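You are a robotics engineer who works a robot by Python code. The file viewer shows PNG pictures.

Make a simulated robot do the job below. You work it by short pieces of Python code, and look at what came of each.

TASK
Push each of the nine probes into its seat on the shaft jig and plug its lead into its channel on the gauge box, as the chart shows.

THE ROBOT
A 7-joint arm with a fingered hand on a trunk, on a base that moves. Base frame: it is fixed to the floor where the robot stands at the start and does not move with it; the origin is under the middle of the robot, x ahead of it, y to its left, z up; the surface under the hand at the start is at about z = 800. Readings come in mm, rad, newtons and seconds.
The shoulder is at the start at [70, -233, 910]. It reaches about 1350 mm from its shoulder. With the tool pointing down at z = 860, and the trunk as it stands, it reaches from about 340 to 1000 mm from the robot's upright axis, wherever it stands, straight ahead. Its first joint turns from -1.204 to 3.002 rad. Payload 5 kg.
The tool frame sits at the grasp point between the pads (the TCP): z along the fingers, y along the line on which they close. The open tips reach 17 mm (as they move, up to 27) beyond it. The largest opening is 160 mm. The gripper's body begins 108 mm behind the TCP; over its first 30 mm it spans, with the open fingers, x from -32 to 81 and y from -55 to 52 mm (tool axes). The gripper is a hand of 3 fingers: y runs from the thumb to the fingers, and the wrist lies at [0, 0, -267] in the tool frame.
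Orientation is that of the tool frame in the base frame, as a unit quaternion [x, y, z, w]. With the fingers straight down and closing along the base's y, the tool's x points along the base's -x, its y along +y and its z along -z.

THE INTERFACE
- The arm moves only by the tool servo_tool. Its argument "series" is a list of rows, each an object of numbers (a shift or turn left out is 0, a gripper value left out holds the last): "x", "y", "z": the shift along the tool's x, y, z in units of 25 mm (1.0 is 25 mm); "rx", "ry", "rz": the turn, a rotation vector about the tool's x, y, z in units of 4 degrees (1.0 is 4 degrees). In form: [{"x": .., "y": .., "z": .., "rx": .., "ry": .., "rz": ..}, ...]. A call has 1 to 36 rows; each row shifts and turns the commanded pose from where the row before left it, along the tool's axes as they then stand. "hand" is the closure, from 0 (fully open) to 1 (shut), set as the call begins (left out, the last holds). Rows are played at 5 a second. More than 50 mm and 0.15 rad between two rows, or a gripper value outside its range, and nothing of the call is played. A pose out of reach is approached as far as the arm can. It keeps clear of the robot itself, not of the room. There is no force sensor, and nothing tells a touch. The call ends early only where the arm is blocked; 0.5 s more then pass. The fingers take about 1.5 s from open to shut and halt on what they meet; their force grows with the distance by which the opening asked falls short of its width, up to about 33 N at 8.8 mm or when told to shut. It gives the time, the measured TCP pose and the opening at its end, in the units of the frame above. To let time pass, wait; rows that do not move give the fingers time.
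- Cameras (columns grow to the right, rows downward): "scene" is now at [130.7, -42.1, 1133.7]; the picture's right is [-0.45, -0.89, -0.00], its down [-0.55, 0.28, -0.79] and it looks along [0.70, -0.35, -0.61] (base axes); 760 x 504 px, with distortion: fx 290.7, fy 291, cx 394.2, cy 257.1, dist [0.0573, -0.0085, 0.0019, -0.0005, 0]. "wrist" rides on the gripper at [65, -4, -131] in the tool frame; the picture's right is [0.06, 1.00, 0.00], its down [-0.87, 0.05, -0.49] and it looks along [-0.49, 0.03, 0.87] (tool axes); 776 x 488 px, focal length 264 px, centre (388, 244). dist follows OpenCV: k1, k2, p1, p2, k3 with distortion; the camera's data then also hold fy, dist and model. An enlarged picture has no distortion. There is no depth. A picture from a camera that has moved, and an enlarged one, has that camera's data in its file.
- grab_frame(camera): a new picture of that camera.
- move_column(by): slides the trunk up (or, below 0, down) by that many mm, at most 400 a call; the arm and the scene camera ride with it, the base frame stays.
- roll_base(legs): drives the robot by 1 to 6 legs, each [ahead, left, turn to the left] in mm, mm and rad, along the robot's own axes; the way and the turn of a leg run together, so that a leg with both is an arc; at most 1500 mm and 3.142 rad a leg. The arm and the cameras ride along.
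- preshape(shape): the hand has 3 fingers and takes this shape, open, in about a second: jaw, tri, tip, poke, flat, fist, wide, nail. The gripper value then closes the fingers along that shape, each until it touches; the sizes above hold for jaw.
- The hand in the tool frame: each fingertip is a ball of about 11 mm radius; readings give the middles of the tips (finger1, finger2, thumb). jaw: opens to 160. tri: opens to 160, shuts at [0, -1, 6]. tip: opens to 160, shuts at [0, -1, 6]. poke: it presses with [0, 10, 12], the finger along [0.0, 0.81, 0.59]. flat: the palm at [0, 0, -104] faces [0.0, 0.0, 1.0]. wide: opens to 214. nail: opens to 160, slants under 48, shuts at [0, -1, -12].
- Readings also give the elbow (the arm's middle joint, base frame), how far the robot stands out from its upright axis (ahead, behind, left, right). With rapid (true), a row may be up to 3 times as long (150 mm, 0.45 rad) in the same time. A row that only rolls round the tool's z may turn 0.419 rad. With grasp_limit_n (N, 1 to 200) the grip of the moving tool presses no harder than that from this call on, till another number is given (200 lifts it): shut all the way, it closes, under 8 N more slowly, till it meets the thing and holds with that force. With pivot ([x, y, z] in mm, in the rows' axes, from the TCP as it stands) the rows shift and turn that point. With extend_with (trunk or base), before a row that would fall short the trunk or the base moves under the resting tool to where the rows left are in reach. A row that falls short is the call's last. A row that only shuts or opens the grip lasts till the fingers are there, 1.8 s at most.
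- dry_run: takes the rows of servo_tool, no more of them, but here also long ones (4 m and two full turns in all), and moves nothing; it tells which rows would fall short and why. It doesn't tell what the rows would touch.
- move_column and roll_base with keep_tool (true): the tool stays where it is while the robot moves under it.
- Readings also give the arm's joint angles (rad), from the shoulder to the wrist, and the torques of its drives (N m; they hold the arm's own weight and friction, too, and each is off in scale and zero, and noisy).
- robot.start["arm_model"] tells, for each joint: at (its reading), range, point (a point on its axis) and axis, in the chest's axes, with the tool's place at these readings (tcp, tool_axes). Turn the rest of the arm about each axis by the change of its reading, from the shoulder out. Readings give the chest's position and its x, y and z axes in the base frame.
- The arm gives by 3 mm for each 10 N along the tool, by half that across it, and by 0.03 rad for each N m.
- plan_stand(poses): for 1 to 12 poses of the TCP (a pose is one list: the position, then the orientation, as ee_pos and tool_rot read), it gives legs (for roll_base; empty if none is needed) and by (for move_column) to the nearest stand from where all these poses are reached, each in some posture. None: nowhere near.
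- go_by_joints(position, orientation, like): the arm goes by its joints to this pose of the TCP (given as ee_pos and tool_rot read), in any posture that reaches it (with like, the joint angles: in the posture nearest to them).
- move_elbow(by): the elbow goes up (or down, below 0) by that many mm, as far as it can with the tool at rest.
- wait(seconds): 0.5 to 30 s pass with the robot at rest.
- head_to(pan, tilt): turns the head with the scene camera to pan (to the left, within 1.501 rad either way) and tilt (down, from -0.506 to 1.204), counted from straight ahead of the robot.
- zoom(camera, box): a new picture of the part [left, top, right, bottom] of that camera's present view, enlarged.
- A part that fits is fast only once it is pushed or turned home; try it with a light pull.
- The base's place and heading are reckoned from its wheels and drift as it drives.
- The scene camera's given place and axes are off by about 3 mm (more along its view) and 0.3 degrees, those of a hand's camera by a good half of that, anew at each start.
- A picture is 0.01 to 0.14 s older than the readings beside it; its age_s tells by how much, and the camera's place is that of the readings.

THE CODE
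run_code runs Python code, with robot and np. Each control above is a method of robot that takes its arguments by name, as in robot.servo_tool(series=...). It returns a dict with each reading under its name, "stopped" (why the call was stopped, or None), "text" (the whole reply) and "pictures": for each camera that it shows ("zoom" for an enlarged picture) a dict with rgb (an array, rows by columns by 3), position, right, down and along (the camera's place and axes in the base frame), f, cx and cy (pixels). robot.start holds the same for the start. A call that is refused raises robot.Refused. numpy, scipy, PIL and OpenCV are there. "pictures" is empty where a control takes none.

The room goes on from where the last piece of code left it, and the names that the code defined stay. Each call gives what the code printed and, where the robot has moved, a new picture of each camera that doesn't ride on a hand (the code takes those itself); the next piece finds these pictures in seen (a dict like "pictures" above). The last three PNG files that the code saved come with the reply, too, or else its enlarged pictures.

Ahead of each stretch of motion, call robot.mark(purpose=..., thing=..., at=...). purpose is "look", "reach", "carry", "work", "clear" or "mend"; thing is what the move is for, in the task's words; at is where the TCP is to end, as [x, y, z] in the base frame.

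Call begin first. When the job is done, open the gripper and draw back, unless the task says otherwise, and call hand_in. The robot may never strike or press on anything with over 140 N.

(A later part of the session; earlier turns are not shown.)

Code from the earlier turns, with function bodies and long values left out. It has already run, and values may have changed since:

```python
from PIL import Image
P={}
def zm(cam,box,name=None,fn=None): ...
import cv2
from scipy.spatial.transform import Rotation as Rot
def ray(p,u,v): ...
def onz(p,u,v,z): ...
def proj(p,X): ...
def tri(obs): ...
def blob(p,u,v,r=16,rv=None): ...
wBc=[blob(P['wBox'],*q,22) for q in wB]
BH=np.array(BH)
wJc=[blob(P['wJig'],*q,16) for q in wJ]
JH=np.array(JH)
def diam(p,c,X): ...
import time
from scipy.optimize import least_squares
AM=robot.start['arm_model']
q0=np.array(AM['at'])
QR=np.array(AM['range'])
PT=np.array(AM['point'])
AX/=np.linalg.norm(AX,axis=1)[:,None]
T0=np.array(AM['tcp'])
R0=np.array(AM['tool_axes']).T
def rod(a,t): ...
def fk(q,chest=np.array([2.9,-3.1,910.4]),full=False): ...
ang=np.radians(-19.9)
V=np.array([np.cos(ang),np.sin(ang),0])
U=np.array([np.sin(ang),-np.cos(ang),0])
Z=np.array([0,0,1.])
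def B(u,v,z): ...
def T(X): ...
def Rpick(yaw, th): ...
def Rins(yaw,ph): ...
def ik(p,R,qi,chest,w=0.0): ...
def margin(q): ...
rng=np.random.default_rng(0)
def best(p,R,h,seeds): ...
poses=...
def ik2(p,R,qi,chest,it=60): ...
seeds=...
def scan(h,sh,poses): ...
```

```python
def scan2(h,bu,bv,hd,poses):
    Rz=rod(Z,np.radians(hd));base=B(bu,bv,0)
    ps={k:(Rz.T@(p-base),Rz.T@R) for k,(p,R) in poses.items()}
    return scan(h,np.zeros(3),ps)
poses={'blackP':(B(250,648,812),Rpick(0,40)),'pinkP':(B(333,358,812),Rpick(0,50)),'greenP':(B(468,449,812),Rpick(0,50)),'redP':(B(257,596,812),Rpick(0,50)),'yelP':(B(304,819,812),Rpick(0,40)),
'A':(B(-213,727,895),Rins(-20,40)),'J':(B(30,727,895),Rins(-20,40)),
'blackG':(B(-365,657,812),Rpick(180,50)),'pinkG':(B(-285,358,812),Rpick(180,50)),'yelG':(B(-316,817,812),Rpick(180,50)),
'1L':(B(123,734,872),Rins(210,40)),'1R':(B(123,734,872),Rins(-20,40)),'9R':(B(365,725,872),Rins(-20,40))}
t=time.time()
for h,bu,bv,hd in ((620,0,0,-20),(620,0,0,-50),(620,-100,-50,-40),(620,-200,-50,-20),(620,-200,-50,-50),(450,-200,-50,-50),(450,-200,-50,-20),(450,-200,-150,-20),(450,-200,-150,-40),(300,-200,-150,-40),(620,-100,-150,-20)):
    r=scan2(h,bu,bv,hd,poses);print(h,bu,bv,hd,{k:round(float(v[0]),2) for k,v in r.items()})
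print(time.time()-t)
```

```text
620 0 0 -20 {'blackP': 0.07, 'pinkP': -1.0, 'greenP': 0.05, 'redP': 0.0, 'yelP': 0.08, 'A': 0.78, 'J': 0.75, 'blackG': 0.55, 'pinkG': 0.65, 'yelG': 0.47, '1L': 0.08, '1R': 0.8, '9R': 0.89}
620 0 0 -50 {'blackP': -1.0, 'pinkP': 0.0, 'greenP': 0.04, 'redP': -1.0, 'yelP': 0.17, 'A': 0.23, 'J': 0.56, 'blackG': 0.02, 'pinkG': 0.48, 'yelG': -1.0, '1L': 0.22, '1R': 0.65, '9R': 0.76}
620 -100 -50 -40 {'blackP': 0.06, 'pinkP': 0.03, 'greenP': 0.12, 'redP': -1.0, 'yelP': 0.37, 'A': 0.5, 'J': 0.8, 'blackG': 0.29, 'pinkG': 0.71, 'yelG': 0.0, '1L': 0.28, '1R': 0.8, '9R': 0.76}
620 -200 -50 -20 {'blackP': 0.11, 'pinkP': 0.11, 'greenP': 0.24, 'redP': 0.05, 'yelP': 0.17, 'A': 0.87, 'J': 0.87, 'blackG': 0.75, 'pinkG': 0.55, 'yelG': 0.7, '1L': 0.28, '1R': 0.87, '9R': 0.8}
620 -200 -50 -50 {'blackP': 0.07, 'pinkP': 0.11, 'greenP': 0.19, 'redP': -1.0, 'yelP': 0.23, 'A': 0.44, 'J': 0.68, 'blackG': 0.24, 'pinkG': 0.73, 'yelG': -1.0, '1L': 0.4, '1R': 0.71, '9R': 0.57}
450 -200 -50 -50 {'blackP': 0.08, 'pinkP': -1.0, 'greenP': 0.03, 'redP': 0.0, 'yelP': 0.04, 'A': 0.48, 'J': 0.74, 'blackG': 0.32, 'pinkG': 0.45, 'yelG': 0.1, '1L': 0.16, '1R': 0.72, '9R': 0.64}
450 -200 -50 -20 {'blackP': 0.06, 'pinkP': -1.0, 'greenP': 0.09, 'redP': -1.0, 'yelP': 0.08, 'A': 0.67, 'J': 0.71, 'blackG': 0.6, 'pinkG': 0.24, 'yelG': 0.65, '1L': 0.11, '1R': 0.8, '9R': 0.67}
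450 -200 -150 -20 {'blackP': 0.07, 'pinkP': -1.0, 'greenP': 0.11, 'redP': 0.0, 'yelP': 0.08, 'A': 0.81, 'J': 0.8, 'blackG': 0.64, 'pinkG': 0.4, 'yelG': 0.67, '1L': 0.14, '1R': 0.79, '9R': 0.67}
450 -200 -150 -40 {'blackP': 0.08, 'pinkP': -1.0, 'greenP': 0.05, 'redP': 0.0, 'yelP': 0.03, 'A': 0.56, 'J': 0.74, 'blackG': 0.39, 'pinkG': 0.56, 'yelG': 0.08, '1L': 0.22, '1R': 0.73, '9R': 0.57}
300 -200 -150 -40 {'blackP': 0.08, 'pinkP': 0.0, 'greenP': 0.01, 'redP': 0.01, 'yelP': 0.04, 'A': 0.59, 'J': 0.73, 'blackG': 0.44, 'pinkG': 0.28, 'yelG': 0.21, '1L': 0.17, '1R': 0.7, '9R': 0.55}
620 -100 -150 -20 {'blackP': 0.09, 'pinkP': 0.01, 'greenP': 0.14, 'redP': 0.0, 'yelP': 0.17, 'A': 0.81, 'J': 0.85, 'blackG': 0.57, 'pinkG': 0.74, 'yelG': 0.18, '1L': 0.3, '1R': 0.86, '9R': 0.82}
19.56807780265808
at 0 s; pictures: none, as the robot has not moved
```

```python
KM=np.array([[[0,-a[2],a[1]],[a[2],0,-a[0]],[-a[1],a[0],0]] for a in AX]);KM2=KM@KM
def fkb(Q):
    n=len(Q);R=np.tile(np.eye(3),(n,1,1));t=np.zeros((n,3));pts=np.zeros((n,7,3));axs=np.zeros((n,7,3))
    for i in range(7):
        pts[:,i]=R@PT[i]+t;axs[:,i]=R@AX[i]
        d=(Q[:,i]-q0[i])[:,None,None];Ri=np.eye(3)+np.sin(d)*KM[i]+(1-np.cos(d))*KM2[i]
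        t=t+np.einsum('nij,nj->ni',R,PT[i]-Ri@PT[i]);R=R@Ri
    return R@T0+t,R@R0,pts,axs
def ikb(p,R,Q,it=50,gain=0.4):
    Q=Q.copy();mid=QR.mean(1)
    for k in range(it):
        a,b,pts,axs=fkb(Q)
        e=np.c_[(p-a)/300,Rot.from_matrix(R@b.transpose(0,2,1)).as_rotvec()]
        J=np.concatenate([np.cross(axs,a[:,None]-pts)/300,axs],2).transpose(0,2,1)
        Ji=J.transpose(0,2,1)@np.linalg.inv(J@J.transpose(0,2,1)+1e-3*np.eye(6))
        m=np.minimum(Q-QR[:,0],QR[:,1]-Q);g=-np.sign(Q-mid)*np.exp(-m/0.2)*(gain if k<it-8 else 0)
        dq=(Ji@e[...,None])[...,0]+((np.eye(7)-Ji@J)@g[...,None])[...,0]
        n=np.abs(dq).max(1,keepdims=True);dq*=np.minimum(1,0.4/np.maximum(n,1e-9))
        Q=np.clip(Q+dq,QR[:,0],QR[:,1])
    a,b,pts,axs=fkb(Q)
    ok=(np.linalg.norm(p-a,axis=1)<3)&(np.linalg.norm(Rot.from_matrix(R@b.transpose(0,2,1)).as_rotvec(),axis=1)<0.02)
    return Q,ok,pts
SEED=rng.uniform(QR[:,0],QR[:,1],(40,7))
def scan3(h,bu,bv,hd,poses,show=False):
    Rz=rod(Z,np.radians(hd));base=B(bu,bv,0)+np.array([0,0,910+h]);res={}
    for k,(p,R) in poses.items():
        Q,ok,pts=ikb(Rz.T@(p-base),Rz.T@R,SEED)
        m=np.minimum(Q-QR[:,0],QR[:,1]-Q)[:,:6].min(1);m[~ok]=-1;i=m.argmax();res[k]=round(float(m[i]),2)
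        if show: print(k,res[k],Q[i].round(2),'elbow',T(Rz@pts[i,3]+base).round())
    return res
ps={}
for nm,(u,v) in {'black':(250,648),'pink':(333,358),'green':(468,449),'red':(257,596),'yel':(304,819)}.items():
    for th in (20,30,45): ps[nm+str(th)]=(B(u,v,812),Rpick(0,th))
for h,bu,bv,hd in ((620,0,0,0),(450,0,0,0),(620,-200,-30,-20),(620,-350,-30,-20),(450,-350,-30,-20),(620,-450,-30,-20)):
    print(h,bu,bv,hd,scan3(h,bu,bv,hd,ps))
scan3(620,0,0,0,ps,True)
```

```text
620 0 0 0 {'black20': 0.27, 'black30': 0.17, 'black45': 0.06, 'pink20': 0.23, 'pink30': 0.16, 'pink45': 0.0, 'green20': 0.41, 'green30': 0.28, 'green45': 0.12, 'red20': 0.26, 'red30': 0.16, 'red45': 0.05, 'yel20': 0.31, 'yel30': 0.21, 'yel45': 0.08}
450 0 0 0 {'black20': 0.15, 'black30': 0.09, 'black45': 0.02, 'pink20': -1.0, 'pink30': -1.0, 'pink45': -1.0, 'green20': 0.13, 'green30': 0.12, 'green45': 0.06, 'red20': 0.14, 'red30': 0.08, 'red45': 0.01, 'yel20': 0.18, 'yel30': 0.11, 'yel45': 0.03}
620 -200 -30 -20 {'black20': 0.31, 'black30': 0.21, 'black45': 0.11, 'pink20': 0.34, 'pink30': 0.3, 'pink45': 0.16, 'green20': 0.47, 'green30': 0.39, 'green45': 0.34, 'red20': 0.31, 'red30': 0.2, 'red45': 0.09, 'yel20': 0.4, 'yel30': 0.39, 'yel45': 0.34}
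620 -350 -30 -20 {'black20': 0.38, 'black30': 0.32, 'black45': 0.28, 'pink20': 0.56, 'pink30': 0.46, 'pink45': 0.4, 'green20': 0.61, 'green30': 0.59, 'green45': 0.58, 'red20': 0.38, 'red30': 0.31, 'red45': 0.27, 'yel20': 0.59, 'yel30': 0.59, 'yel45': 0.57}
450 -350 -30 -20 {'black20': 0.22, 'black30': 0.16, 'black45': 0.05, 'pink20': 0.36, 'pink30': 0.31, 'pink45': 0.17, 'green20': 0.52, 'green30': 0.45, 'green45': 0.32, 'red20': 0.2, 'red30': 0.13, 'red45': 0.06, 'yel20': 0.31, 'yel30': 0.23, 'yel45': 0.21}
620 -450 -30 -20 {'black20': 0.44, 'black30': 0.45, 'black45': 0.42, 'pink20': 0.67, 'pink30': 0.59, 'pink45': 0.57, 'green20': 0.68, 'green30': 0.7, 'green45': 0.79, 'red20': 0.45, 'red30': 0.43, 'red45': 0.4, 'yel20': 0.71, 'yel30': 0.74, 'yel45': 0.69}
black20 0.27 [ 1.35  0.87 -2.18  1.83 -1.2  -0.41 -0.21] elbow [ 452.  631. 1427.]
black30 0.17 [ 1.39  0.7  -2.31  1.78 -1.29 -0.36 -0.04] elbow [ 366.  668. 1430.]
black45 0.06 [ 1.39  0.46 -2.46  1.65 -1.41 -0.21  0.11] elbow [ 239.  690. 1413.]
pink20 0.23 [-0.67  0.08  0.33  2.28 -0.55 -1.72 -2.46] elbow [ 358. -137. 1070.]
pink30 0.16 [-0.66  0.53 -0.11  2.25 -0.17 -1.85 -2.25] elbow [ 551.  -15. 1125.]
pink45 0.0 [ 1.19  0.46 -2.56  2.11 -1.46 -0.46  0.72] elbow [ 255.  657. 1313.]
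green20 0.41 [ 0.87  1.39 -1.87  2.1  -1.04 -0.76 -0.54] elbow [ 675.  419. 1438.]
green30 0.28 [-0.59  0.3   0.38  2.12 -0.45 -1.73 -2.55] elbow [ 453.  -49. 1069.]
green45 0.12 [-0.58  0.68 -0.05  2.06 -0.22 -1.89 -2.25] elbow [ 597.   66. 1145.]
red20 0.26 [ 1.32  0.89 -2.19  1.93 -1.21 -0.48 -0.13] elbow [ 465.  622. 1420.]
red30 0.16 [ 1.38  0.71 -2.33  1.88 -1.3  -0.41  0.05] elbow [ 373.  664. 1423.]
red45 0.05 [ 1.38  0.46 -2.48  1.76 -1.41 -0.24  0.22] elbow [ 241.  688. 1406.]
yel20 0.31 [ 1.35  0.86 -2.11  1.45 -1.15 -0.25 -0.57] elbow [ 444.  636. 1431.]
yel30 0.21 [ 1.38  0.73 -2.22  1.39 -1.25 -0.26 -0.45] elbow [ 379.  663. 1427.]
yel45 0.08 [ 1.36  0.52 -2.37  1.25 -1.39 -0.21 -0.32] elbow [ 271.  684. 1403.]
at 0 s; pictures: none, as the robot has not moved
```

```python
ps={'black45':(B(250,648,812),Rpick(0,45)),'red55':(B(257,596,812),Rpick(0,55)),'pink55':(B(333,358,812),Rpick(0,55)),'green55':(B(468,449,812),Rpick(0,55)),'whG':(B(447,563,812),Rpick(0,55)),
'A':(B(-213,727,895),Rins(-20,40)),'J':(B(30,727,895),Rins(-20,40)),'AL':(B(-213,727,895),Rins(200,40)),
'blackG':(B(-365,657,812),Rpick(180,55)),'pinkG':(B(-285,358,812),Rpick(180,55)),'yelG':(B(-316,817,812),Rpick(180,55)),
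'1L':(B(123,734,872),Rins(200,35)),'9L':(B(365,725,872),Rins(200,35)),'1R':(B(123,734,872),Rins(-20,35)),'9R':(B(365,725,872),Rins(-20,35))}
for h,bu,bv,hd in ((580,-400,-30,0),(580,-400,-30,-20),(580,-400,-30,-40),(580,-330,-30,-30),(580,-450,-30,-30),(500,-450,-30,-30)):
    print(h,bu,bv,hd,scan3(h,bu,bv,hd,ps))
scan3(580,-420,-30,-20,ps,True)
pl=[list(p)+list(Rot.from_matrix(R).as_quat()) for k,(p,R) in ps.items() if k in('black45','red55','pink55','green55','A','J','blackG','pinkG','yelG','1L','9L')]
print(robot.plan_stand(poses=[[float(x) for x in p] for p in pl])['text'])
```

```text
580 -400 -30 0 {'black45': 0.36, 'red55': 0.28, 'pink55': 0.31, 'green55': 0.52, 'whG': 0.53, 'A': 0.66, 'J': 0.87, 'AL': 0.04, 'blackG': 0.8, 'pinkG': 0.42, 'yelG': 1.05, '1L': 0.32, '9L': 0.63, '1R': 1.01, '9R': 0.8}
580 -400 -30 -20 {'black45': 0.27, 'red55': 0.22, 'pink55': 0.32, 'green55': 0.56, 'whG': 0.5, 'A': 0.79, 'J': 0.82, 'AL': 0.08, 'blackG': 0.84, 'pinkG': 0.49, 'yelG': 0.78, '1L': 0.31, '9L': 0.63, '1R': 0.78, '9R': 0.61}
580 -400 -30 -40 {'black45': 0.32, 'red55': 0.24, 'pink55': 0.3, 'green55': 0.53, 'whG': 0.54, 'A': 0.78, 'J': 0.75, 'AL': 0.06, 'blackG': 0.76, 'pinkG': 0.59, 'yelG': 0.51, '1L': 0.36, '9L': 0.65, '1R': 0.69, '9R': 0.29}
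580 -330 -30 -30 {'black45': 0.2, 'red55': 0.13, 'pink55': 0.22, 'green55': 0.4, 'whG': 0.38, 'A': 0.85, 'J': 0.82, 'AL': 0.06, 'blackG': 0.88, 'pinkG': 0.52, 'yelG': 0.7, '1L': 0.26, '9L': 0.54, '1R': 0.76, '9R': 0.64}
580 -450 -30 -30 {'black45': 0.36, 'red55': 0.29, 'pink55': 0.39, 'green55': 0.65, 'whG': 0.63, 'A': 0.85, 'J': 0.78, 'AL': 0.1, 'blackG': 0.88, 'pinkG': 0.56, 'yelG': 0.75, '1L': 0.38, '9L': 0.68, '1R': 0.71, '9R': 0.28}
500 -450 -30 -30 {'black45': 0.22, 'red55': 0.19, 'pink55': 0.31, 'green55': 0.53, 'whG': 0.51, 'A': 0.81, 'J': 0.72, 'AL': 0.11, 'blackG': 0.85, 'pinkG': 0.41, 'yelG': 0.75, '1L': 0.25, '9L': 0.55, '1R': 0.66, '9R': 0.3}
black45 0.3 [ 0.18  0.68 -0.25  1.53 -0.57 -1.71 -2.45] elbow [ 159.  154. 1065.]
red55 0.24 [ 0.17  0.85 -0.56  1.61 -0.24 -1.77 -2.49] elbow [ 220.  136. 1117.]
pink55 0.36 [-0.43  1.1  -0.34  1.91  0.09 -1.65 -2.53] elbow [ 305.  -43. 1234.]
green55 0.59 [-0.19  1.09 -0.26  1.59 -0.68 -1.42 -2.05] elbow [ 306.   23. 1225.]
whG 0.54 [ 0.09  0.99 -0.4   1.45 -0.48 -1.47 -2.34] elbow [ 273.  100. 1176.]
A 0.8 [ 1.06  0.98 -1.53  1.71 -0.64  0.07 -0.63] elbow [ 256.  338. 1325.]
J 0.81 [ 1.14  1.16 -1.64  1.49 -0.65  0.43 -0.85] elbow [ 312.  270. 1383.]
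AL 0.08 [ 1.61  0.11 -2.4   1.59 -1.38 -0.26  2.77] elbow [-151.  598. 1487.]
blackG 0.84 [ 0.82  0.77 -1.41  1.55 -0.62  0.32  2.14] elbow [ 178.  355. 1207.]
pinkG 0.49 [-0.1   0.95 -0.59  2.02 -0.85  0.06  1.87] elbow [ 258.   36. 1149.]
yelG 0.77 [ 1.13  0.61 -1.8   1.13 -0.43  0.69  2.27] elbow [ 105.  468. 1281.]
1L 0.33 [ 0.23  0.57 -0.27  1.68 -0.02 -1.67 -0.13] elbow [ 105.  181. 1034.]
9L 0.64 [ 0.24  0.71  0.04  1.41 -0.75 -1.37  0.27] elbow [ 178.  176. 1088.]
1R 0.78 [ 1.23  1.14 -1.79  1.32 -0.69  0.51 -0.94] elbow [ 306.  286. 1397.]
9R 0.56 [ 1.25  1.   -2.    0.62 -0.82  1.04 -1.31] elbow [ 264.  348. 1374.]
legs: [[-75.0, 150.0, 0.0]]
by: 300.0
at 0 s; pictures: scene
```

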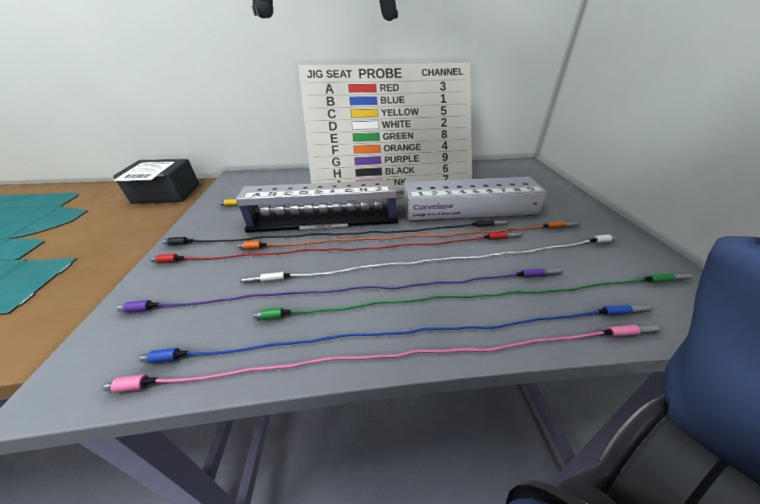

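```python
# keep close views of all lead ends from this stand first
for nm,box in {'sP1':[460,200,600,290],'sP2':[560,220,700,350],'sG1':[140,190,300,290],'sG2':[95,290,295,400]}.items(): zm('scene',box,nm)
robot.mark(purpose='look',thing='floor to the left of the robot',at=[661,-209,1158])
r=robot.head_to(pan=0.95,tilt=0.95);print(r['text'])
```

```text
clock: 1.9
ee_pos: [661.3, -208.8, 1158.5]
tool_rot: [-0.001, 1.0, 0.002, 0.002]
opening: 160.0
shape: jaw
fingertips: [[14.1, 90.6, 7.4], [-15.8, 90.6, 7.2], [-0.8, -92.2, 5.7]]
joint angles: [2.897, 0.241, -2.557, 1.524, -1.463, 1.234, 0.653]
joint torques: [24.82, -4.83, 5.6, -17.5, 0.01, 0.19, -0.2]
elbow: [233.3, -348.6, 1434.9]
trunk travel left (down, up): [-300.0, 640.0]
robot x, y, heading: [-0.3, 1.8, -0.001]
stands out: [720.0, 280.0, 280.0, 445.0]
chest position: [2.9, -3.1, 910.4]
chest axes: [[1.0, 0.0, -0.0031], [0.0, 1.0, 0.0028], [0.0031, -0.0028, 1.0]]
head pan, tilt: [0.949, 0.948]
at 2 s; pictures: scene, 022_zoom.png, 023_zoom.png, 024_zoom.png
```

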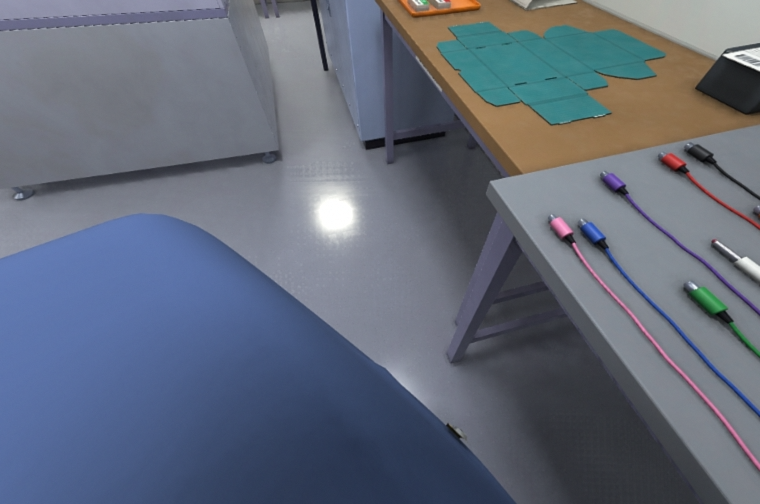

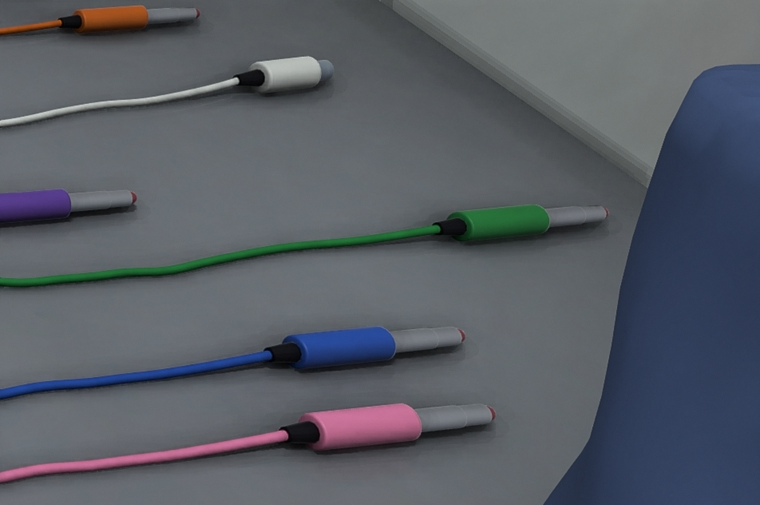

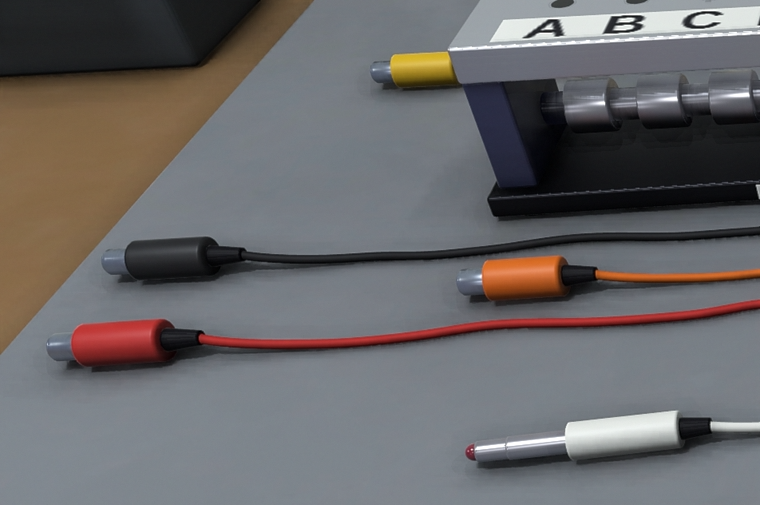

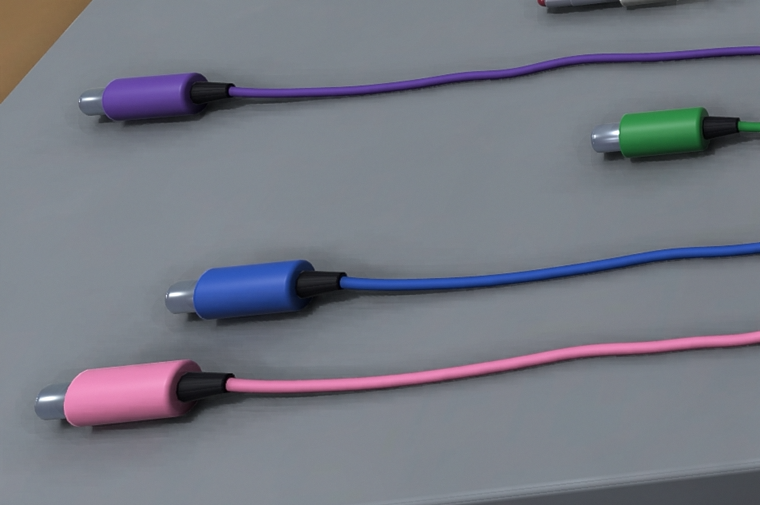

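```python
s1=seen['scene'];P['s1']=s1
for q,z in (((452,361),0),((270,162),0),((22,197),0),((390,163),0),((489,181),797),((740,455),797),((520,173),780)): print(q,T(onz(s1,*q,z)).round())
# sizes of pink plug and probe
def Tz(p,u,v,z): return T(onz(p,u,v,z))
zt=795.5
for nm,q in (('tip',(38,405)),('bodyfront',(72,401)),('bodyback',(189,388)),('boot',(233,383))): print('plug',nm,Tz(P['sG2'],*q,zt+9))
for nm,q in (('tip',(495,413)),('bodyfront',(415,421)),('bodyback',(311,432)),('boot',(282,435))): print('probe',nm,Tz(P['sP2'],*q,zt+6.5))
for nm,q in (('tip',(466,452)),('steel',(475,451)),('step',(507,448)),('bodyfront',(567,441)),('bodyback',(682,429)),('boot',(711,427))): print('wprobe',nm,Tz(P['sG1'],*q,zt+6.5))
def width(p,a,b,X):
    o,d1=ray(p,*a);o,d2=ray(p,*b);return np.linalg.norm(np.cross(d1,d2))*np.linalg.norm(X-o)
X=onz(P['sG1'],620,435,zt+6.5);print('probe body',width(P['sG1'],(620,416),(622,455),X),'stem',width(P['sG1'],(540,433),(541,457),X),'nose',width(P['sG1'],(490,439),(491,461),X))
X=onz(P['sG1'],520,278,zt+9);print('plug body',width(P['sG1'],(520,257),(521,299),X),'pin',width(P['sG1'],(474,268),(474,296),X),'cable',width(P['sG1'],(640,272),(640,282),X))
c=P['sG1']['rgb'][390:480,450:730];Image.fromarray(c).resize((1120,360),Image.BICUBIC).save('a.png')
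c=P['sG1']['rgb'][235:325,440:720];Image.fromarray(c).resize((1120,360),Image.BICUBIC).save('b.png')
```

```text
(452, 361) [-340.  361.    0.]
(270, 162) [-1746.  -248.     0.]
(22, 197) [-1757. -1464.     0.]
(390, 163) [-1543.   450.     0.]
(489, 181) [-407.  320.  797.]
(740, 455) [-24. 358. 797.]
(520, 173) [-428.  393.  780.]
plug tip [-310.48  358.79  804.5 ]
plug bodyfront [-301.24  358.93  804.5 ]
plug bodyback [-268.93  359.17  804.5 ]
plug boot [-256.65  359.3   804.5 ]
probe tip [389.77 359.85 802.  ]
probe bodyfront [358.5  360.02 802.  ]
probe bodyback [318.29 360.   802.  ]
probe boot [307.23 360.02 802.  ]
wprobe tip [-216.68  528.35  802.  ]
wprobe steel [-213.81  528.51  802.  ]
wprobe step [-203.51  528.76  802.  ]
wprobe bodyfront [-184.21  529.97  802.  ]
wprobe bodyback [-146.5   531.57  802.  ]
wprobe boot [-136.79  531.43  802.  ]
probe body 13.311326741980489 stem 8.017875507904488 nose 7.251290056505684
plug body 16.283358785245284 pin 10.722500160848242 cable 3.997416842900031
at 2 s; pictures: a.png, b.png
```

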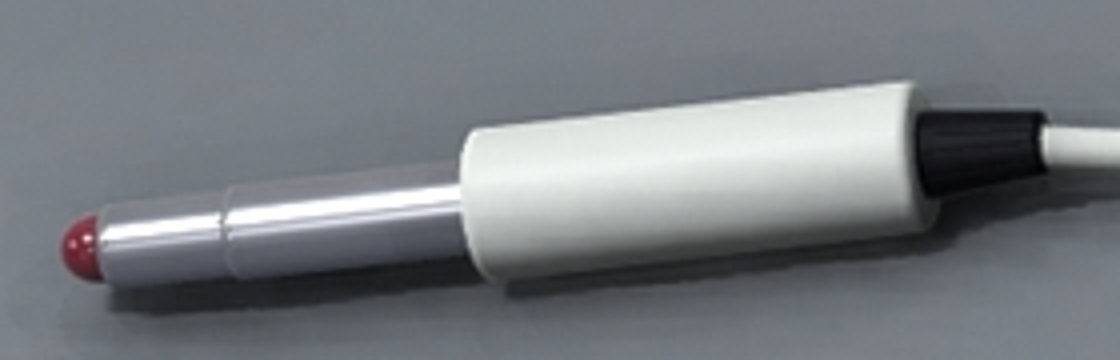

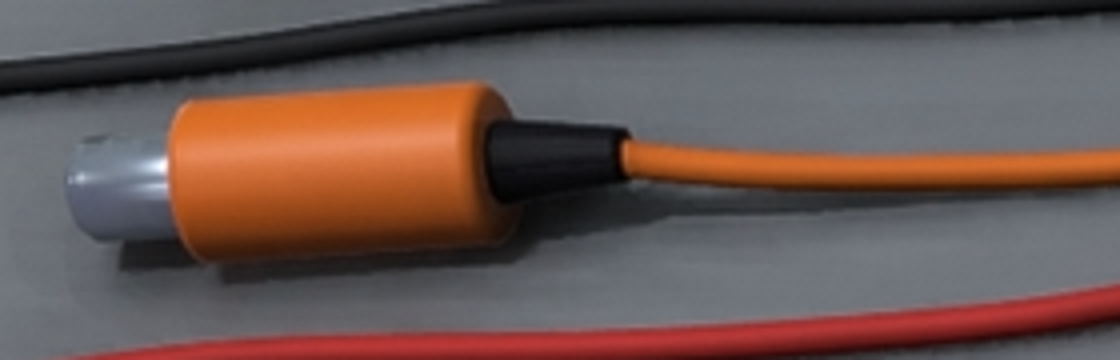

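```python
def brief(r):
    print('t',r.get('clock'),'stop',r.get('stopped'),'T',T(r['ee_pos']).round(1),'open',r['opening'],'q',r['joint angles'],'elb',T(r['elbow']).round(),'trunk',r['trunk travel left (down, up)'])
robot.mark(purpose='reach',thing='black probe',at=[661,-209,1158])
r=robot.move_column(by=300,keep_tool=True);brief(r)
r=robot.move_column(by=280,keep_tool=True);brief(r)
r=robot.roll_base(legs=[[52,420,-0.347]],keep_tool=True);brief(r)
r=robot.head_to(pan=-0.5,tilt=0.9);print(r['text'])
```

```text
t 6.9 stop None T [ -28.6  692.3 1158.1] open 160.0 q [2.601, 0.564, -2.332, 2.009, -1.122, 0.698, 1.274] elb [ 361.  499. 1615.] trunk [-600.0, 340.0]
t 11.7 stop None T [ -28.3  693.1 1158.6] open 160.0 q [2.224, 0.565, -2.424, 2.112, -0.911, 0.237, 1.391] elb [ 320.  622. 1762.] trunk [-880.0, 60.0]
t 20.7 stop None T [ -28.4  686.3 1157.2] open 160.1 q [2.274, 0.777, -2.567, 1.934, -0.977, 0.293, 0.651] elb [ 189.  380. 1738.] trunk [-881.0, 59.0]
clock: 22.6
ee_pos: [654.9, -207.0, 1157.3]
tool_rot: [0.004, 1.0, 0.003, 0.001]
opening: 160.1
shape: jaw
fingertips: [[15.4, 89.5, 5.8], [-14.1, 89.9, 5.8], [-0.8, -92.2, 5.7]]
joint angles: [2.274, 0.777, -2.567, 1.936, -0.977, 0.293, 0.653]
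joint torques: [35.54, -18.67, 14.29, -7.58, 0.04, 0.29, -0.33]
elbow: [292.8, -306.9, 1737.5]
trunk travel left (down, up): [-881.0, 59.0]
robot x, y, heading: [120.8, 409.5, -0.354]
stands out: [774.0, 280.0, 280.0, 722.0]
chest position: [123.8, 398.5, 1490.0]
chest axes: [[0.938, -0.3466, -0.0041], [0.3466, 0.938, 0.0047], [0.0022, -0.0059, 1.0]]
head pan, tilt: [-0.499, 0.902]
at 23 s; pictures: scene
```

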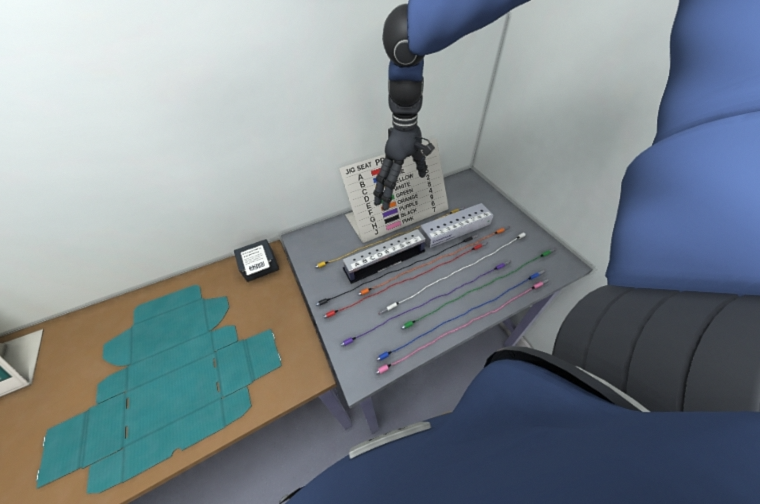

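```python
P['s2']=seen['scene']
ST={'r':r}
def holes(p,H,rad):
    out=[]
    for X in H:
        uv=proj(p,X)[0];out.append(uv)
    return np.array(out)
zm('scene',[335,195,505,290],'s2h','a.png')
zm('scene',[355,90,455,220],'s2hand','b.png')
P['w2']=robot.grab_frame(camera='wrist')['pictures']['wrist']
zm('wrist',[305,90,525,240],'w2Jig');zm('wrist',[65,0,325,170],'w2Box','c.png')
print(proj(P['s2h'],JH),proj(P['s2h'],BH),proj(P['w2Jig'],JH),proj(P['w2Box'],BH))
```

```text
[[ 68.06 328.13]
 [102.79 313.56]
 [136.97 299.26]
 [170.55 285.16]
 [203.58 271.28]
 [236.13 257.61]
 [268.08 244.28]
 [299.54 231.04]
 [330.5  218.01]] [[416.85 188.28]
 [446.15 177.01]
 [475.02 165.95]
 [503.5  155.06]
 [531.57 144.2 ]
 [559.24 133.64]
 [586.54 123.17]
 [613.48 112.76]
 [639.99 102.67]] [[590.34 400.18]
 [540.43 379.1 ]
 [489.17 357.36]
 [436.41 335.09]
 [382.19 312.18]
 [326.33 288.54]
 [268.92 264.21]
 [209.77 239.21]
 [148.83 213.41]] [[640.45 381.03]
 [582.88 354.35]
 [523.42 326.74]
 [461.89 298.16]
 [398.07 268.64]
 [332.14 238.01]
 [263.72 206.24]
 [192.56 173.32]
 [119.15 139.18]]
at 23 s; pictures: a.png, b.png, c.png
```

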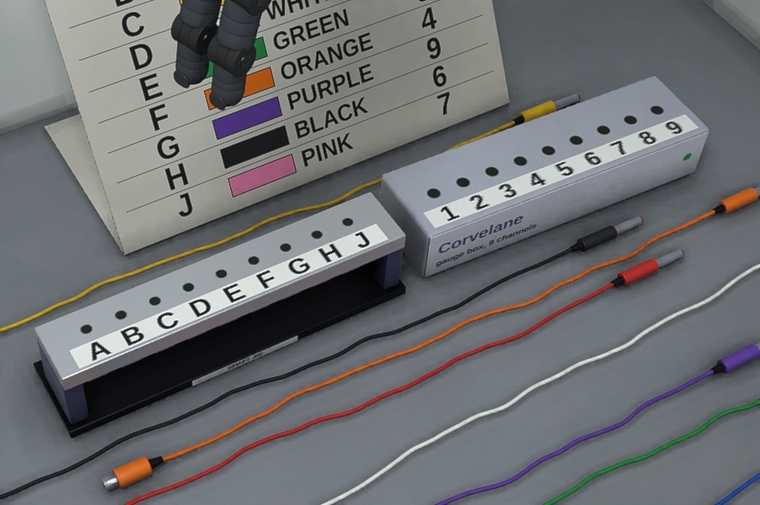

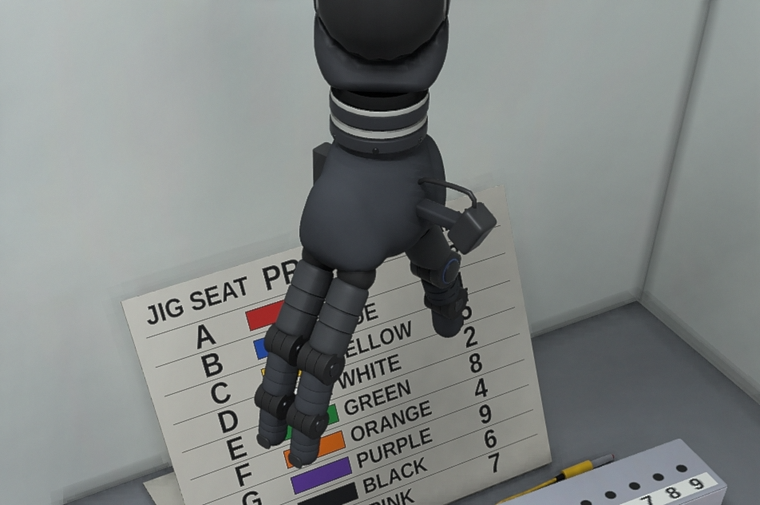

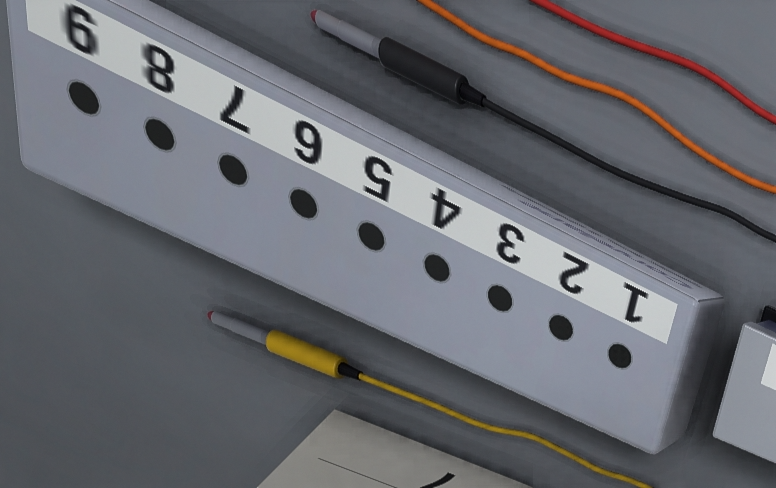

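```python
def darkblobs(p,amin=20,amax=4000,thr=None):
    g=cv2.cvtColor(p['rgb'],cv2.COLOR_RGB2GRAY)
    bg=cv2.morphologyEx(g,cv2.MORPH_CLOSE,cv2.getStructuringElement(cv2.MORPH_ELLIPSE,(61,61))).astype(float)
    m=(g<0.55*bg).astype(np.uint8)
    cs,_=cv2.findContours(m,cv2.RETR_EXTERNAL,cv2.CHAIN_APPROX_NONE);out=[]
    for c in cs:
        if len(c)<10: continue
        mm=np.zeros_like(m);cv2.drawContours(mm,[c],-1,1,-1);a=(mm&m).sum()
        if a<amin or a>amax: continue
        (x,y),(d1,d2),an=cv2.fitEllipse(c)
        if d1>2 and abs(a/(np.pi*(d1+1)*(d2+1)/4)-1)<0.12 and d1/d2>0.3: out.append((x,y,d1,d2))
    return np.array(out)
def match(p,H,off,tol=14,r=14):
    bl=darkblobs(p);out=[]
    for uv in proj(p,H)+off:
        d=np.linalg.norm(bl[:,:2]-uv,axis=1);i=d.argmin()
        if d[i]<tol:
            try: out.append(blob(p,round(bl[i,0]),round(bl[i,1]),int(bl[i,3]/2+5))[:2])
            except Exception as e: out.append(bl[i,:2])
        else: out.append((np.nan,np.nan))
    return np.array(out)
a1=match(P['s2h'],JH,(18,2));a2=match(P['s2h'],BH,(17,5))
print(darkblobs(P['w2Jig'])[:,:2].round())
b2=match(P['w2Box'],BH,(-28,-32),20)
b1=match(P['w2Jig'],JH,(-14,-22),24)
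print(np.c_[a1,b1,a2,b2])
JH0,BH0=JH.copy(),BH.copy()
for a,b in zip(a1,b1): X,e=tri([(P['s2h'],*a),(P['w2Jig'],*b)]);print(T(X),e)
for a,b in zip(a2,b2): X,e=tri([(P['s2h'],*a),(P['w2Box'],*b)]);print(T(X),e)
```

```text
[[577. 386.]
 [526. 364.]
 [474. 341.]
 [421. 317.]
 [366. 293.]
 [309. 268.]
 [251. 242.]
 [190. 216.]
 [128. 188.]]
[[ 85.85 328.71 576.71 385.87 433.34 192.86 619.37 355.54]
 [120.46 314.52 526.28 363.66 462.6  181.95 560.5  327.18]
 [154.47 300.57 474.29 340.79 491.47 171.19 499.55 297.87]
 [187.93 286.84 420.77 317.24 519.94 160.64 436.5  267.46]
 [220.84 273.34 365.71 292.98 548.02 150.1  370.92 235.95]
 [253.2  260.05 308.95 268.01 575.71 139.84 303.15 203.31]
 [285.09 247.07 250.51 242.26 603.03 129.65 232.67 169.39]
 [316.44 234.22 190.22 215.71 630.01 119.51 159.32 134.11]
 [347.27 221.57 128.13 188.41 656.58 109.7   83.44  97.53]]
[-200.95  721.74  871.69] [1.5, 1.5]
[-170.73  721.57  871.29] [1.5, 1.5]
[-140.46  721.48  870.76] [1.3, 1.3]
[-110.11  721.39  870.18] [1.2, 1.2]
[-79.7  721.32 869.57] [1.1, 1.1]
[-49.21 721.3  868.9 ] [0.9, 0.9]
[-18.64 721.27 868.1 ] [0.8, 0.8]
[ 12.03 721.26 867.37] [0.5, 0.5]
[ 42.74 721.25 866.68] [0.3, 0.3]
[138.18 728.1  846.78] [0.4, 0.4]
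[168.9  726.66 846.6 ] [0.6, 0.6]
[199.54 725.16 846.59] [0.9, 0.9]
[230.05 723.55 846.73] [1.1, 1.1]
[260.4  721.88 847.2 ] [1.4, 1.4]
[290.64 720.16 847.61] [1.6, 1.6]
[320.73 718.39 848.22] [1.8, 1.8]
[350.65 716.57 849.03] [1.9, 1.9]
[380.55 714.78 849.56] [2.1, 2.1]
at 23 s; pictures: none, as the robot has not moved
```

```python
old=np.array([onz(P['wJig'],*c[:2],872.4) for c in wJc]+[onz(P['wBox'],*c[:2],854.9) for c in wBc])
new=np.array([onz(P['w2Jig'],*c,872.4) for c in b1]+[onz(P['w2Box'],*c,854.9) for c in b2])
news=np.array([onz(P['s2h'],*c,872.4) for c in a1]+[onz(P['s2h'],*c,854.9) for c in a2])
def rigid2(A,Bq):
    a=A[:,:2]-A[:,:2].mean(0);b=Bq[:,:2]-Bq[:,:2].mean(0)
    t=np.arctan2((a[:,0]*b[:,1]-a[:,1]*b[:,0]).sum(),(a*b).sum());R=rod(Z,t);d=Bq.mean(0)-R@A.mean(0);d[2]=0
    return R,d,np.degrees(t),np.abs((A@R.T+d-Bq)[:,:2]).max()
Rr,dr,t_,e_=rigid2(old,new);print(t_,e_,dr);print(rigid2(old,news)[1:])
print(np.c_[T(old),T(new),T(news)])
def N(X): return np.array(X)@Rr.T+dr
JH,BH=N(JH0),N(BH0)
def pose(r): return np.array(r['ee_pos'],float),Rot.from_quat(r['tool_rot']).as_matrix()
def rowsto(p0,R0_,way):
    rows=[];p,R=p0,R0_
    for p1,R1 in way:
        d=R.T@(p1-p)/25;rv=Rot.from_matrix(R.T@R1).as_rotvec()/np.radians(4)
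        rows.append(dict(x=float(d[0]),y=float(d[1]),z=float(d[2]),rx=float(rv[0]),ry=float(rv[1]),rz=float(rv[2])));p,R=p1,R1
    return rows
p,R=pose(r)
for th in (30,45,55):
    print(robot.dry_run(series=rowsto(p,R,[(B(200,640,900),Rpick(0,th)),(B(265,640,812),Rpick(0,th))]))['text'])
```

```text
-0.6693117268848163 0.2176964182950485 [-7.19 -0.84  0.  ]
(array([-9.26,  3.63,  0.  ]), np.float64(-0.7636407364552709), np.float64(3.162316401489335))
[[-213.27  726.85  872.4  -201.75  722.84  872.4  -200.43  719.6   872.4 ]
 [-182.85  726.89  872.4  -171.34  722.5   872.4  -170.34  719.24  872.4 ]
 [-152.42  726.89  872.4  -140.87  722.17  872.4  -140.28  718.9   872.4 ]
 [-121.98  726.93  872.4  -110.39  721.84  872.4  -110.2   718.55  872.4 ]
 [ -91.57  726.97  872.4   -79.93  721.49  872.4   -80.14  718.2   872.4 ]
 [ -61.11  726.98  872.4   -49.46  721.16  872.4   -50.07  717.87  872.4 ]
 [ -30.68  726.98  872.4   -19.    720.81  872.4   -20.04  717.42  872.4 ]
 [  -0.27  727.01  872.4    11.47  720.47  872.4    10.02  717.07  872.4 ]
 [  30.16  727.02  872.4    41.89  720.15  872.4    40.07  716.72  872.4 ]
 [ 124.06  734.02  854.9   135.95  726.04  854.9   132.87  722.19  854.9 ]
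 [ 154.41  732.86  854.9   166.29  724.52  854.9   162.89  720.67  854.9 ]
 [ 184.74  731.69  854.9   196.64  723.01  854.9   192.91  719.14  854.9 ]
 [ 215.07  730.51  854.9   226.95  721.47  854.9   222.89  717.56  854.9 ]
 [ 245.48  729.39  854.9   257.35  719.98  854.9   252.96  716.11  854.9 ]
 [ 275.79  728.2   854.9   287.64  718.46  854.9   282.92  714.52  854.9 ]
 [ 306.14  727.03  854.9   317.98  716.94  854.9   312.94  712.99  854.9 ]
 [ 336.57  725.9   854.9   348.39  715.43  854.9   343.06  711.56  854.9 ]
 [ 366.82  724.71  854.9   378.64  713.9   854.9   372.96  709.94  854.9 ]]
every row is in reach
fingertips at the last pose, as now bent (base frame): [[421.0, -451.0, 817.0], [430.0, -427.0, 802.0], [597.0, -500.0, 810.0]]
every row is in reach
fingertips at the last pose, as now bent (base frame): [[421.0, -450.0, 821.0], [429.0, -430.0, 800.0], [597.0, -501.0, 811.0]]
every row is in reach
fingertips at the last pose, as now bent (base frame): [[422.0, -449.0, 824.0], [428.0, -432.0, 799.0], [596.0, -501.0, 812.0]]
at 23 s; pictures: scene
```

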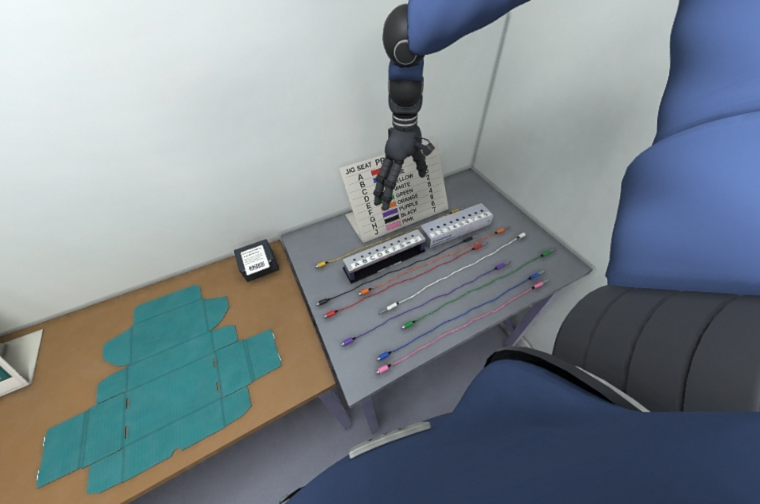

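```python
robot.mark(purpose='reach',thing='black probe',at=[float(x) for x in B(265,640,812)])
r=robot.preshape(shape='tip');print(r['text'])
zm('scene',[355,90,455,220],None,'a.png')
Image.fromarray(robot.grab_frame(camera='wrist')['pictures']['wrist']['rgb']).save('b.png')
```

```text
clock: 23.5
ee_pos: [654.9, -207.0, 1157.3]
tool_rot: [0.004, 1.0, 0.003, 0.001]
opening: 160.1
shape: tip
fingertips: [[15.4, 89.5, 5.8], [-14.1, 89.9, 5.8], [-0.8, -92.2, 5.7]]
joint angles: [2.274, 0.777, -2.567, 1.936, -0.977, 0.293, 0.653]
joint torques: [35.51, -18.8, 14.41, -7.49, 0.05, 0.22, -0.26]
elbow: [292.8, -306.9, 1737.5]
trunk travel left (down, up): [-881.0, 59.0]
robot x, y, heading: [120.8, 409.5, -0.354]
stands out: [774.0, 280.0, 280.0, 722.0]
chest position: [123.8, 398.6, 1490.0]
chest axes: [[0.938, -0.3466, -0.0041], [0.3466, 0.938, 0.0047], [0.0022, -0.0059, 1.0]]
head pan, tilt: [-0.499, 0.902]
at 24 s; pictures: scene, a.png, b.png
```

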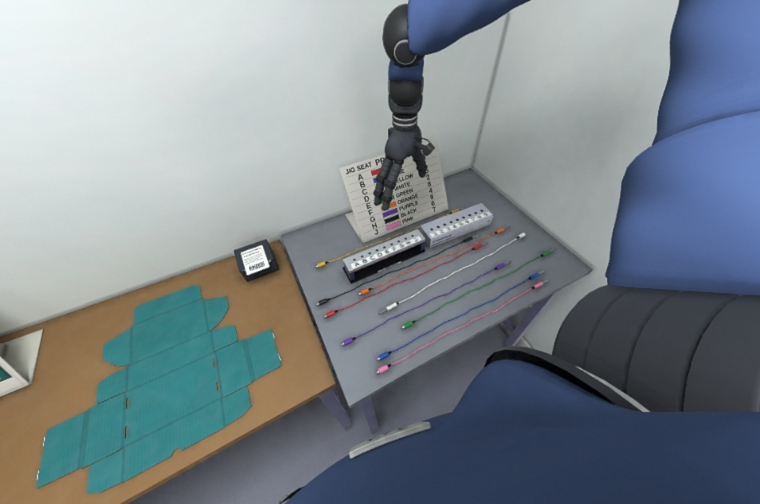

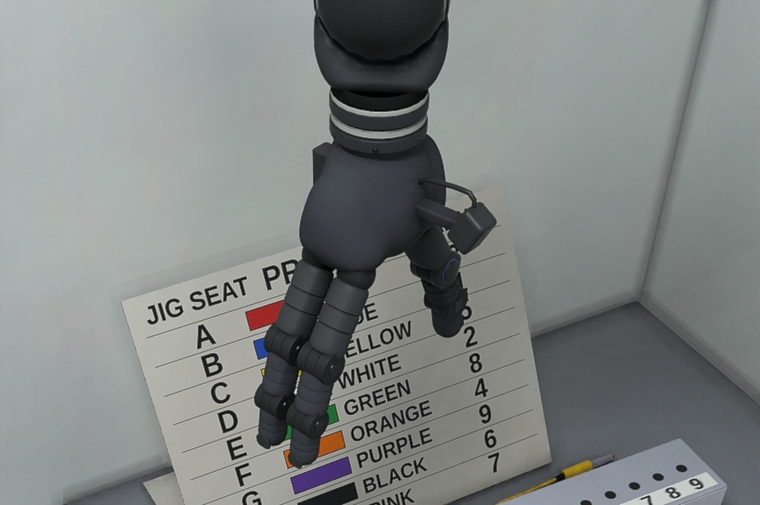

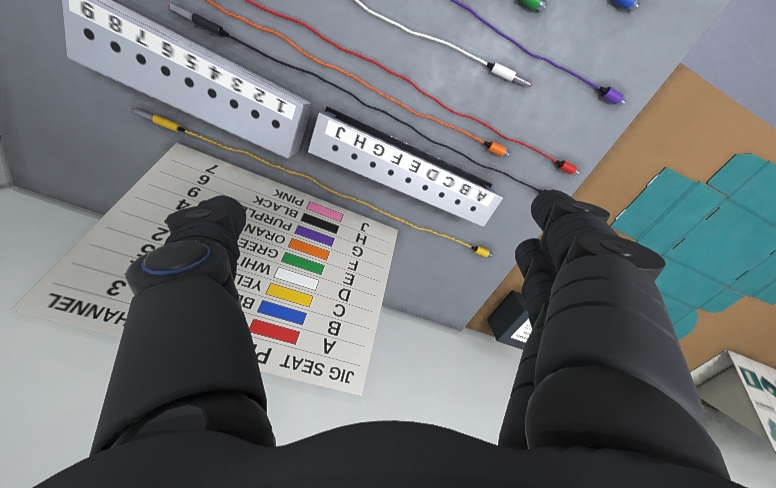

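```python
from scipy.interpolate import PchipInterpolator
from scipy.spatial.transform import RotationSpline, Slerp
CMD=list(pose(r));LOG=[]
def plan(way,step=40,rstep=0.125,ease=True,start=None):
    s0_=start or CMD
    Ps=[s0_[0]]+[np.array(w[0],float) for w in way];Rs=[s0_[1]]+[w[1] for w in way]
    d=[max(np.linalg.norm(Ps[i+1]-Ps[i])/step,np.linalg.norm(Rot.from_matrix(Rs[i].T@Rs[i+1]).as_rotvec())/rstep,1e-3) for i in range(len(way))]
    s=np.r_[0,np.cumsum(d)]
    fT=PchipInterpolator(s,T(np.array(Ps))) if len(way)>1 else (lambda t:T(Ps[0]+(Ps[1]-Ps[0])*t/s[-1]))
    fr=Slerp(s,Rot.from_matrix(np.array(Rs)))
    n=max(1,int(np.ceil(s[-1]-1e-6)))+(2 if ease and s[-1]>1.5 else 0)
    while True:
        w=np.ones(n)
        if ease and n>=4: w[0]=w[-1]=0.35;w[1]=w[-2]=0.75
        ts=np.minimum(np.cumsum(w)/w.sum()*s[-1],s[-1])
        out=[(B(*fT(t)),fr(t).as_matrix()) for t in ts]
        pp=[(Ps[0],Rs[0])]+out
        if all(np.linalg.norm(b[0]-a[0])<49 and np.linalg.norm(Rot.from_matrix(a[1].T@b[1]).as_rotvec())<0.148 for a,b in zip(pp,pp[1:])): return out
        n+=1
def play(path,hand=None,quiet=False,**kw):
    global CMD
    for i in range(0,len(path),36):
        part=path[i:i+36];a=dict(kw)
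        if hand is not None:a['hand']=hand
        r=robot.servo_tool(series=rowsto(CMD[0],CMD[1],part),**a)
        CMD=list(part[-1]);ST['r']=r;p,R=pose(r);LOG.append((CMD[0],CMD[1],r))
        err=T(p-CMD[0]);er=np.degrees(T(Rot.from_matrix(R@CMD[1].T).as_rotvec()))
        if not quiet or r['stopped']: print('t',r['clock'],'T',T(p).round(1),'err',err.round(1),'erot',er.round(2),'open',r['opening'],'q',np.round(r['joint angles'],2).tolist(),'trunk',r['trunk travel left (down, up)'][1])
        if r['stopped']:
            print('STOPPED',r['stopped'],r['text']);CMD=[p,R];raise RuntimeError('stopped')
    return r
def go(way,hand=None,step=40,rstep=0.125,check=True,**kw):
    path=plan(way,step,rstep)
    if check and len(path)>3:
        k=int(np.ceil(len(path)/36));t=robot.dry_run(series=rowsto(CMD[0],CMD[1],path[::-1][::k][::-1]))['text']
        if 'every row is in reach' not in t: print(t);raise RuntimeError('reach')
    return play(path,hand,**kw)
def wr(name=None,fn=None):
    p=robot.grab_frame(camera='wrist')['pictures']['wrist'];p['r']=ST['r']
    if name:P[name]=p
    if fn:Image.fromarray(p['rgb']).save(fn)
    return p
def mark(pu,th,at): robot.mark(purpose=pu,thing=th,at=[float(x) for x in at])
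r=go([(B(215,610,960),Rpick(0,25))],hand=0.82)
print(r['text'])
wr('w3','a.png')
uv=proj(P['s2'],pose(r)[0]+np.array([0,0,40]))[0];zm('scene',[int(uv[0]-65),int(uv[1]-45),int(uv[0]+65),int(uv[1]+45)],None,'b.png')
```

```text
t 27.2 T [214.3 609.2 962.4] err [-0.7 -0.8  2.4] erot [ 0.17  0.07 -0.08] open 28.8 q [1.81, 1.05, -2.36, 1.83, -1.28, -0.36, -0.8] trunk 59.0
clock: 27.2
ee_pos: [499.9, -408.9, 962.4]
tool_rot: [-0.56, 0.8, -0.125, -0.176]
opening: 28.8
shape: tip
fingertips: [[15.2, 25.6, 5.7], [-15.7, 24.6, 6.2], [-0.5, -26.5, 5.2]]
joint angles: [1.812, 1.054, -2.356, 1.829, -1.283, -0.356, -0.798]
joint torques: [32.09, -10.25, 14.84, -2.72, -1.1, -0.22, -0.25]
elbow: [218.2, -384.8, 1537.6]
joints allow a turn about the tool's z of: [3.84, -2.094]
trunk travel left (down, up): [-881.0, 59.0]
robot x, y, heading: [120.8, 409.5, -0.354]
stands out: [736.0, 280.0, 280.0, 816.0]
chest position: [122.2, 399.8, 1488.7]
chest axes: [[0.938, -0.3466, -0.0038], [0.3466, 0.938, 0.0056], [0.0016, -0.0066, 1.0]]
head pan, tilt: [-0.499, 0.902]
at 27 s; pictures: scene, a.png, b.png
```

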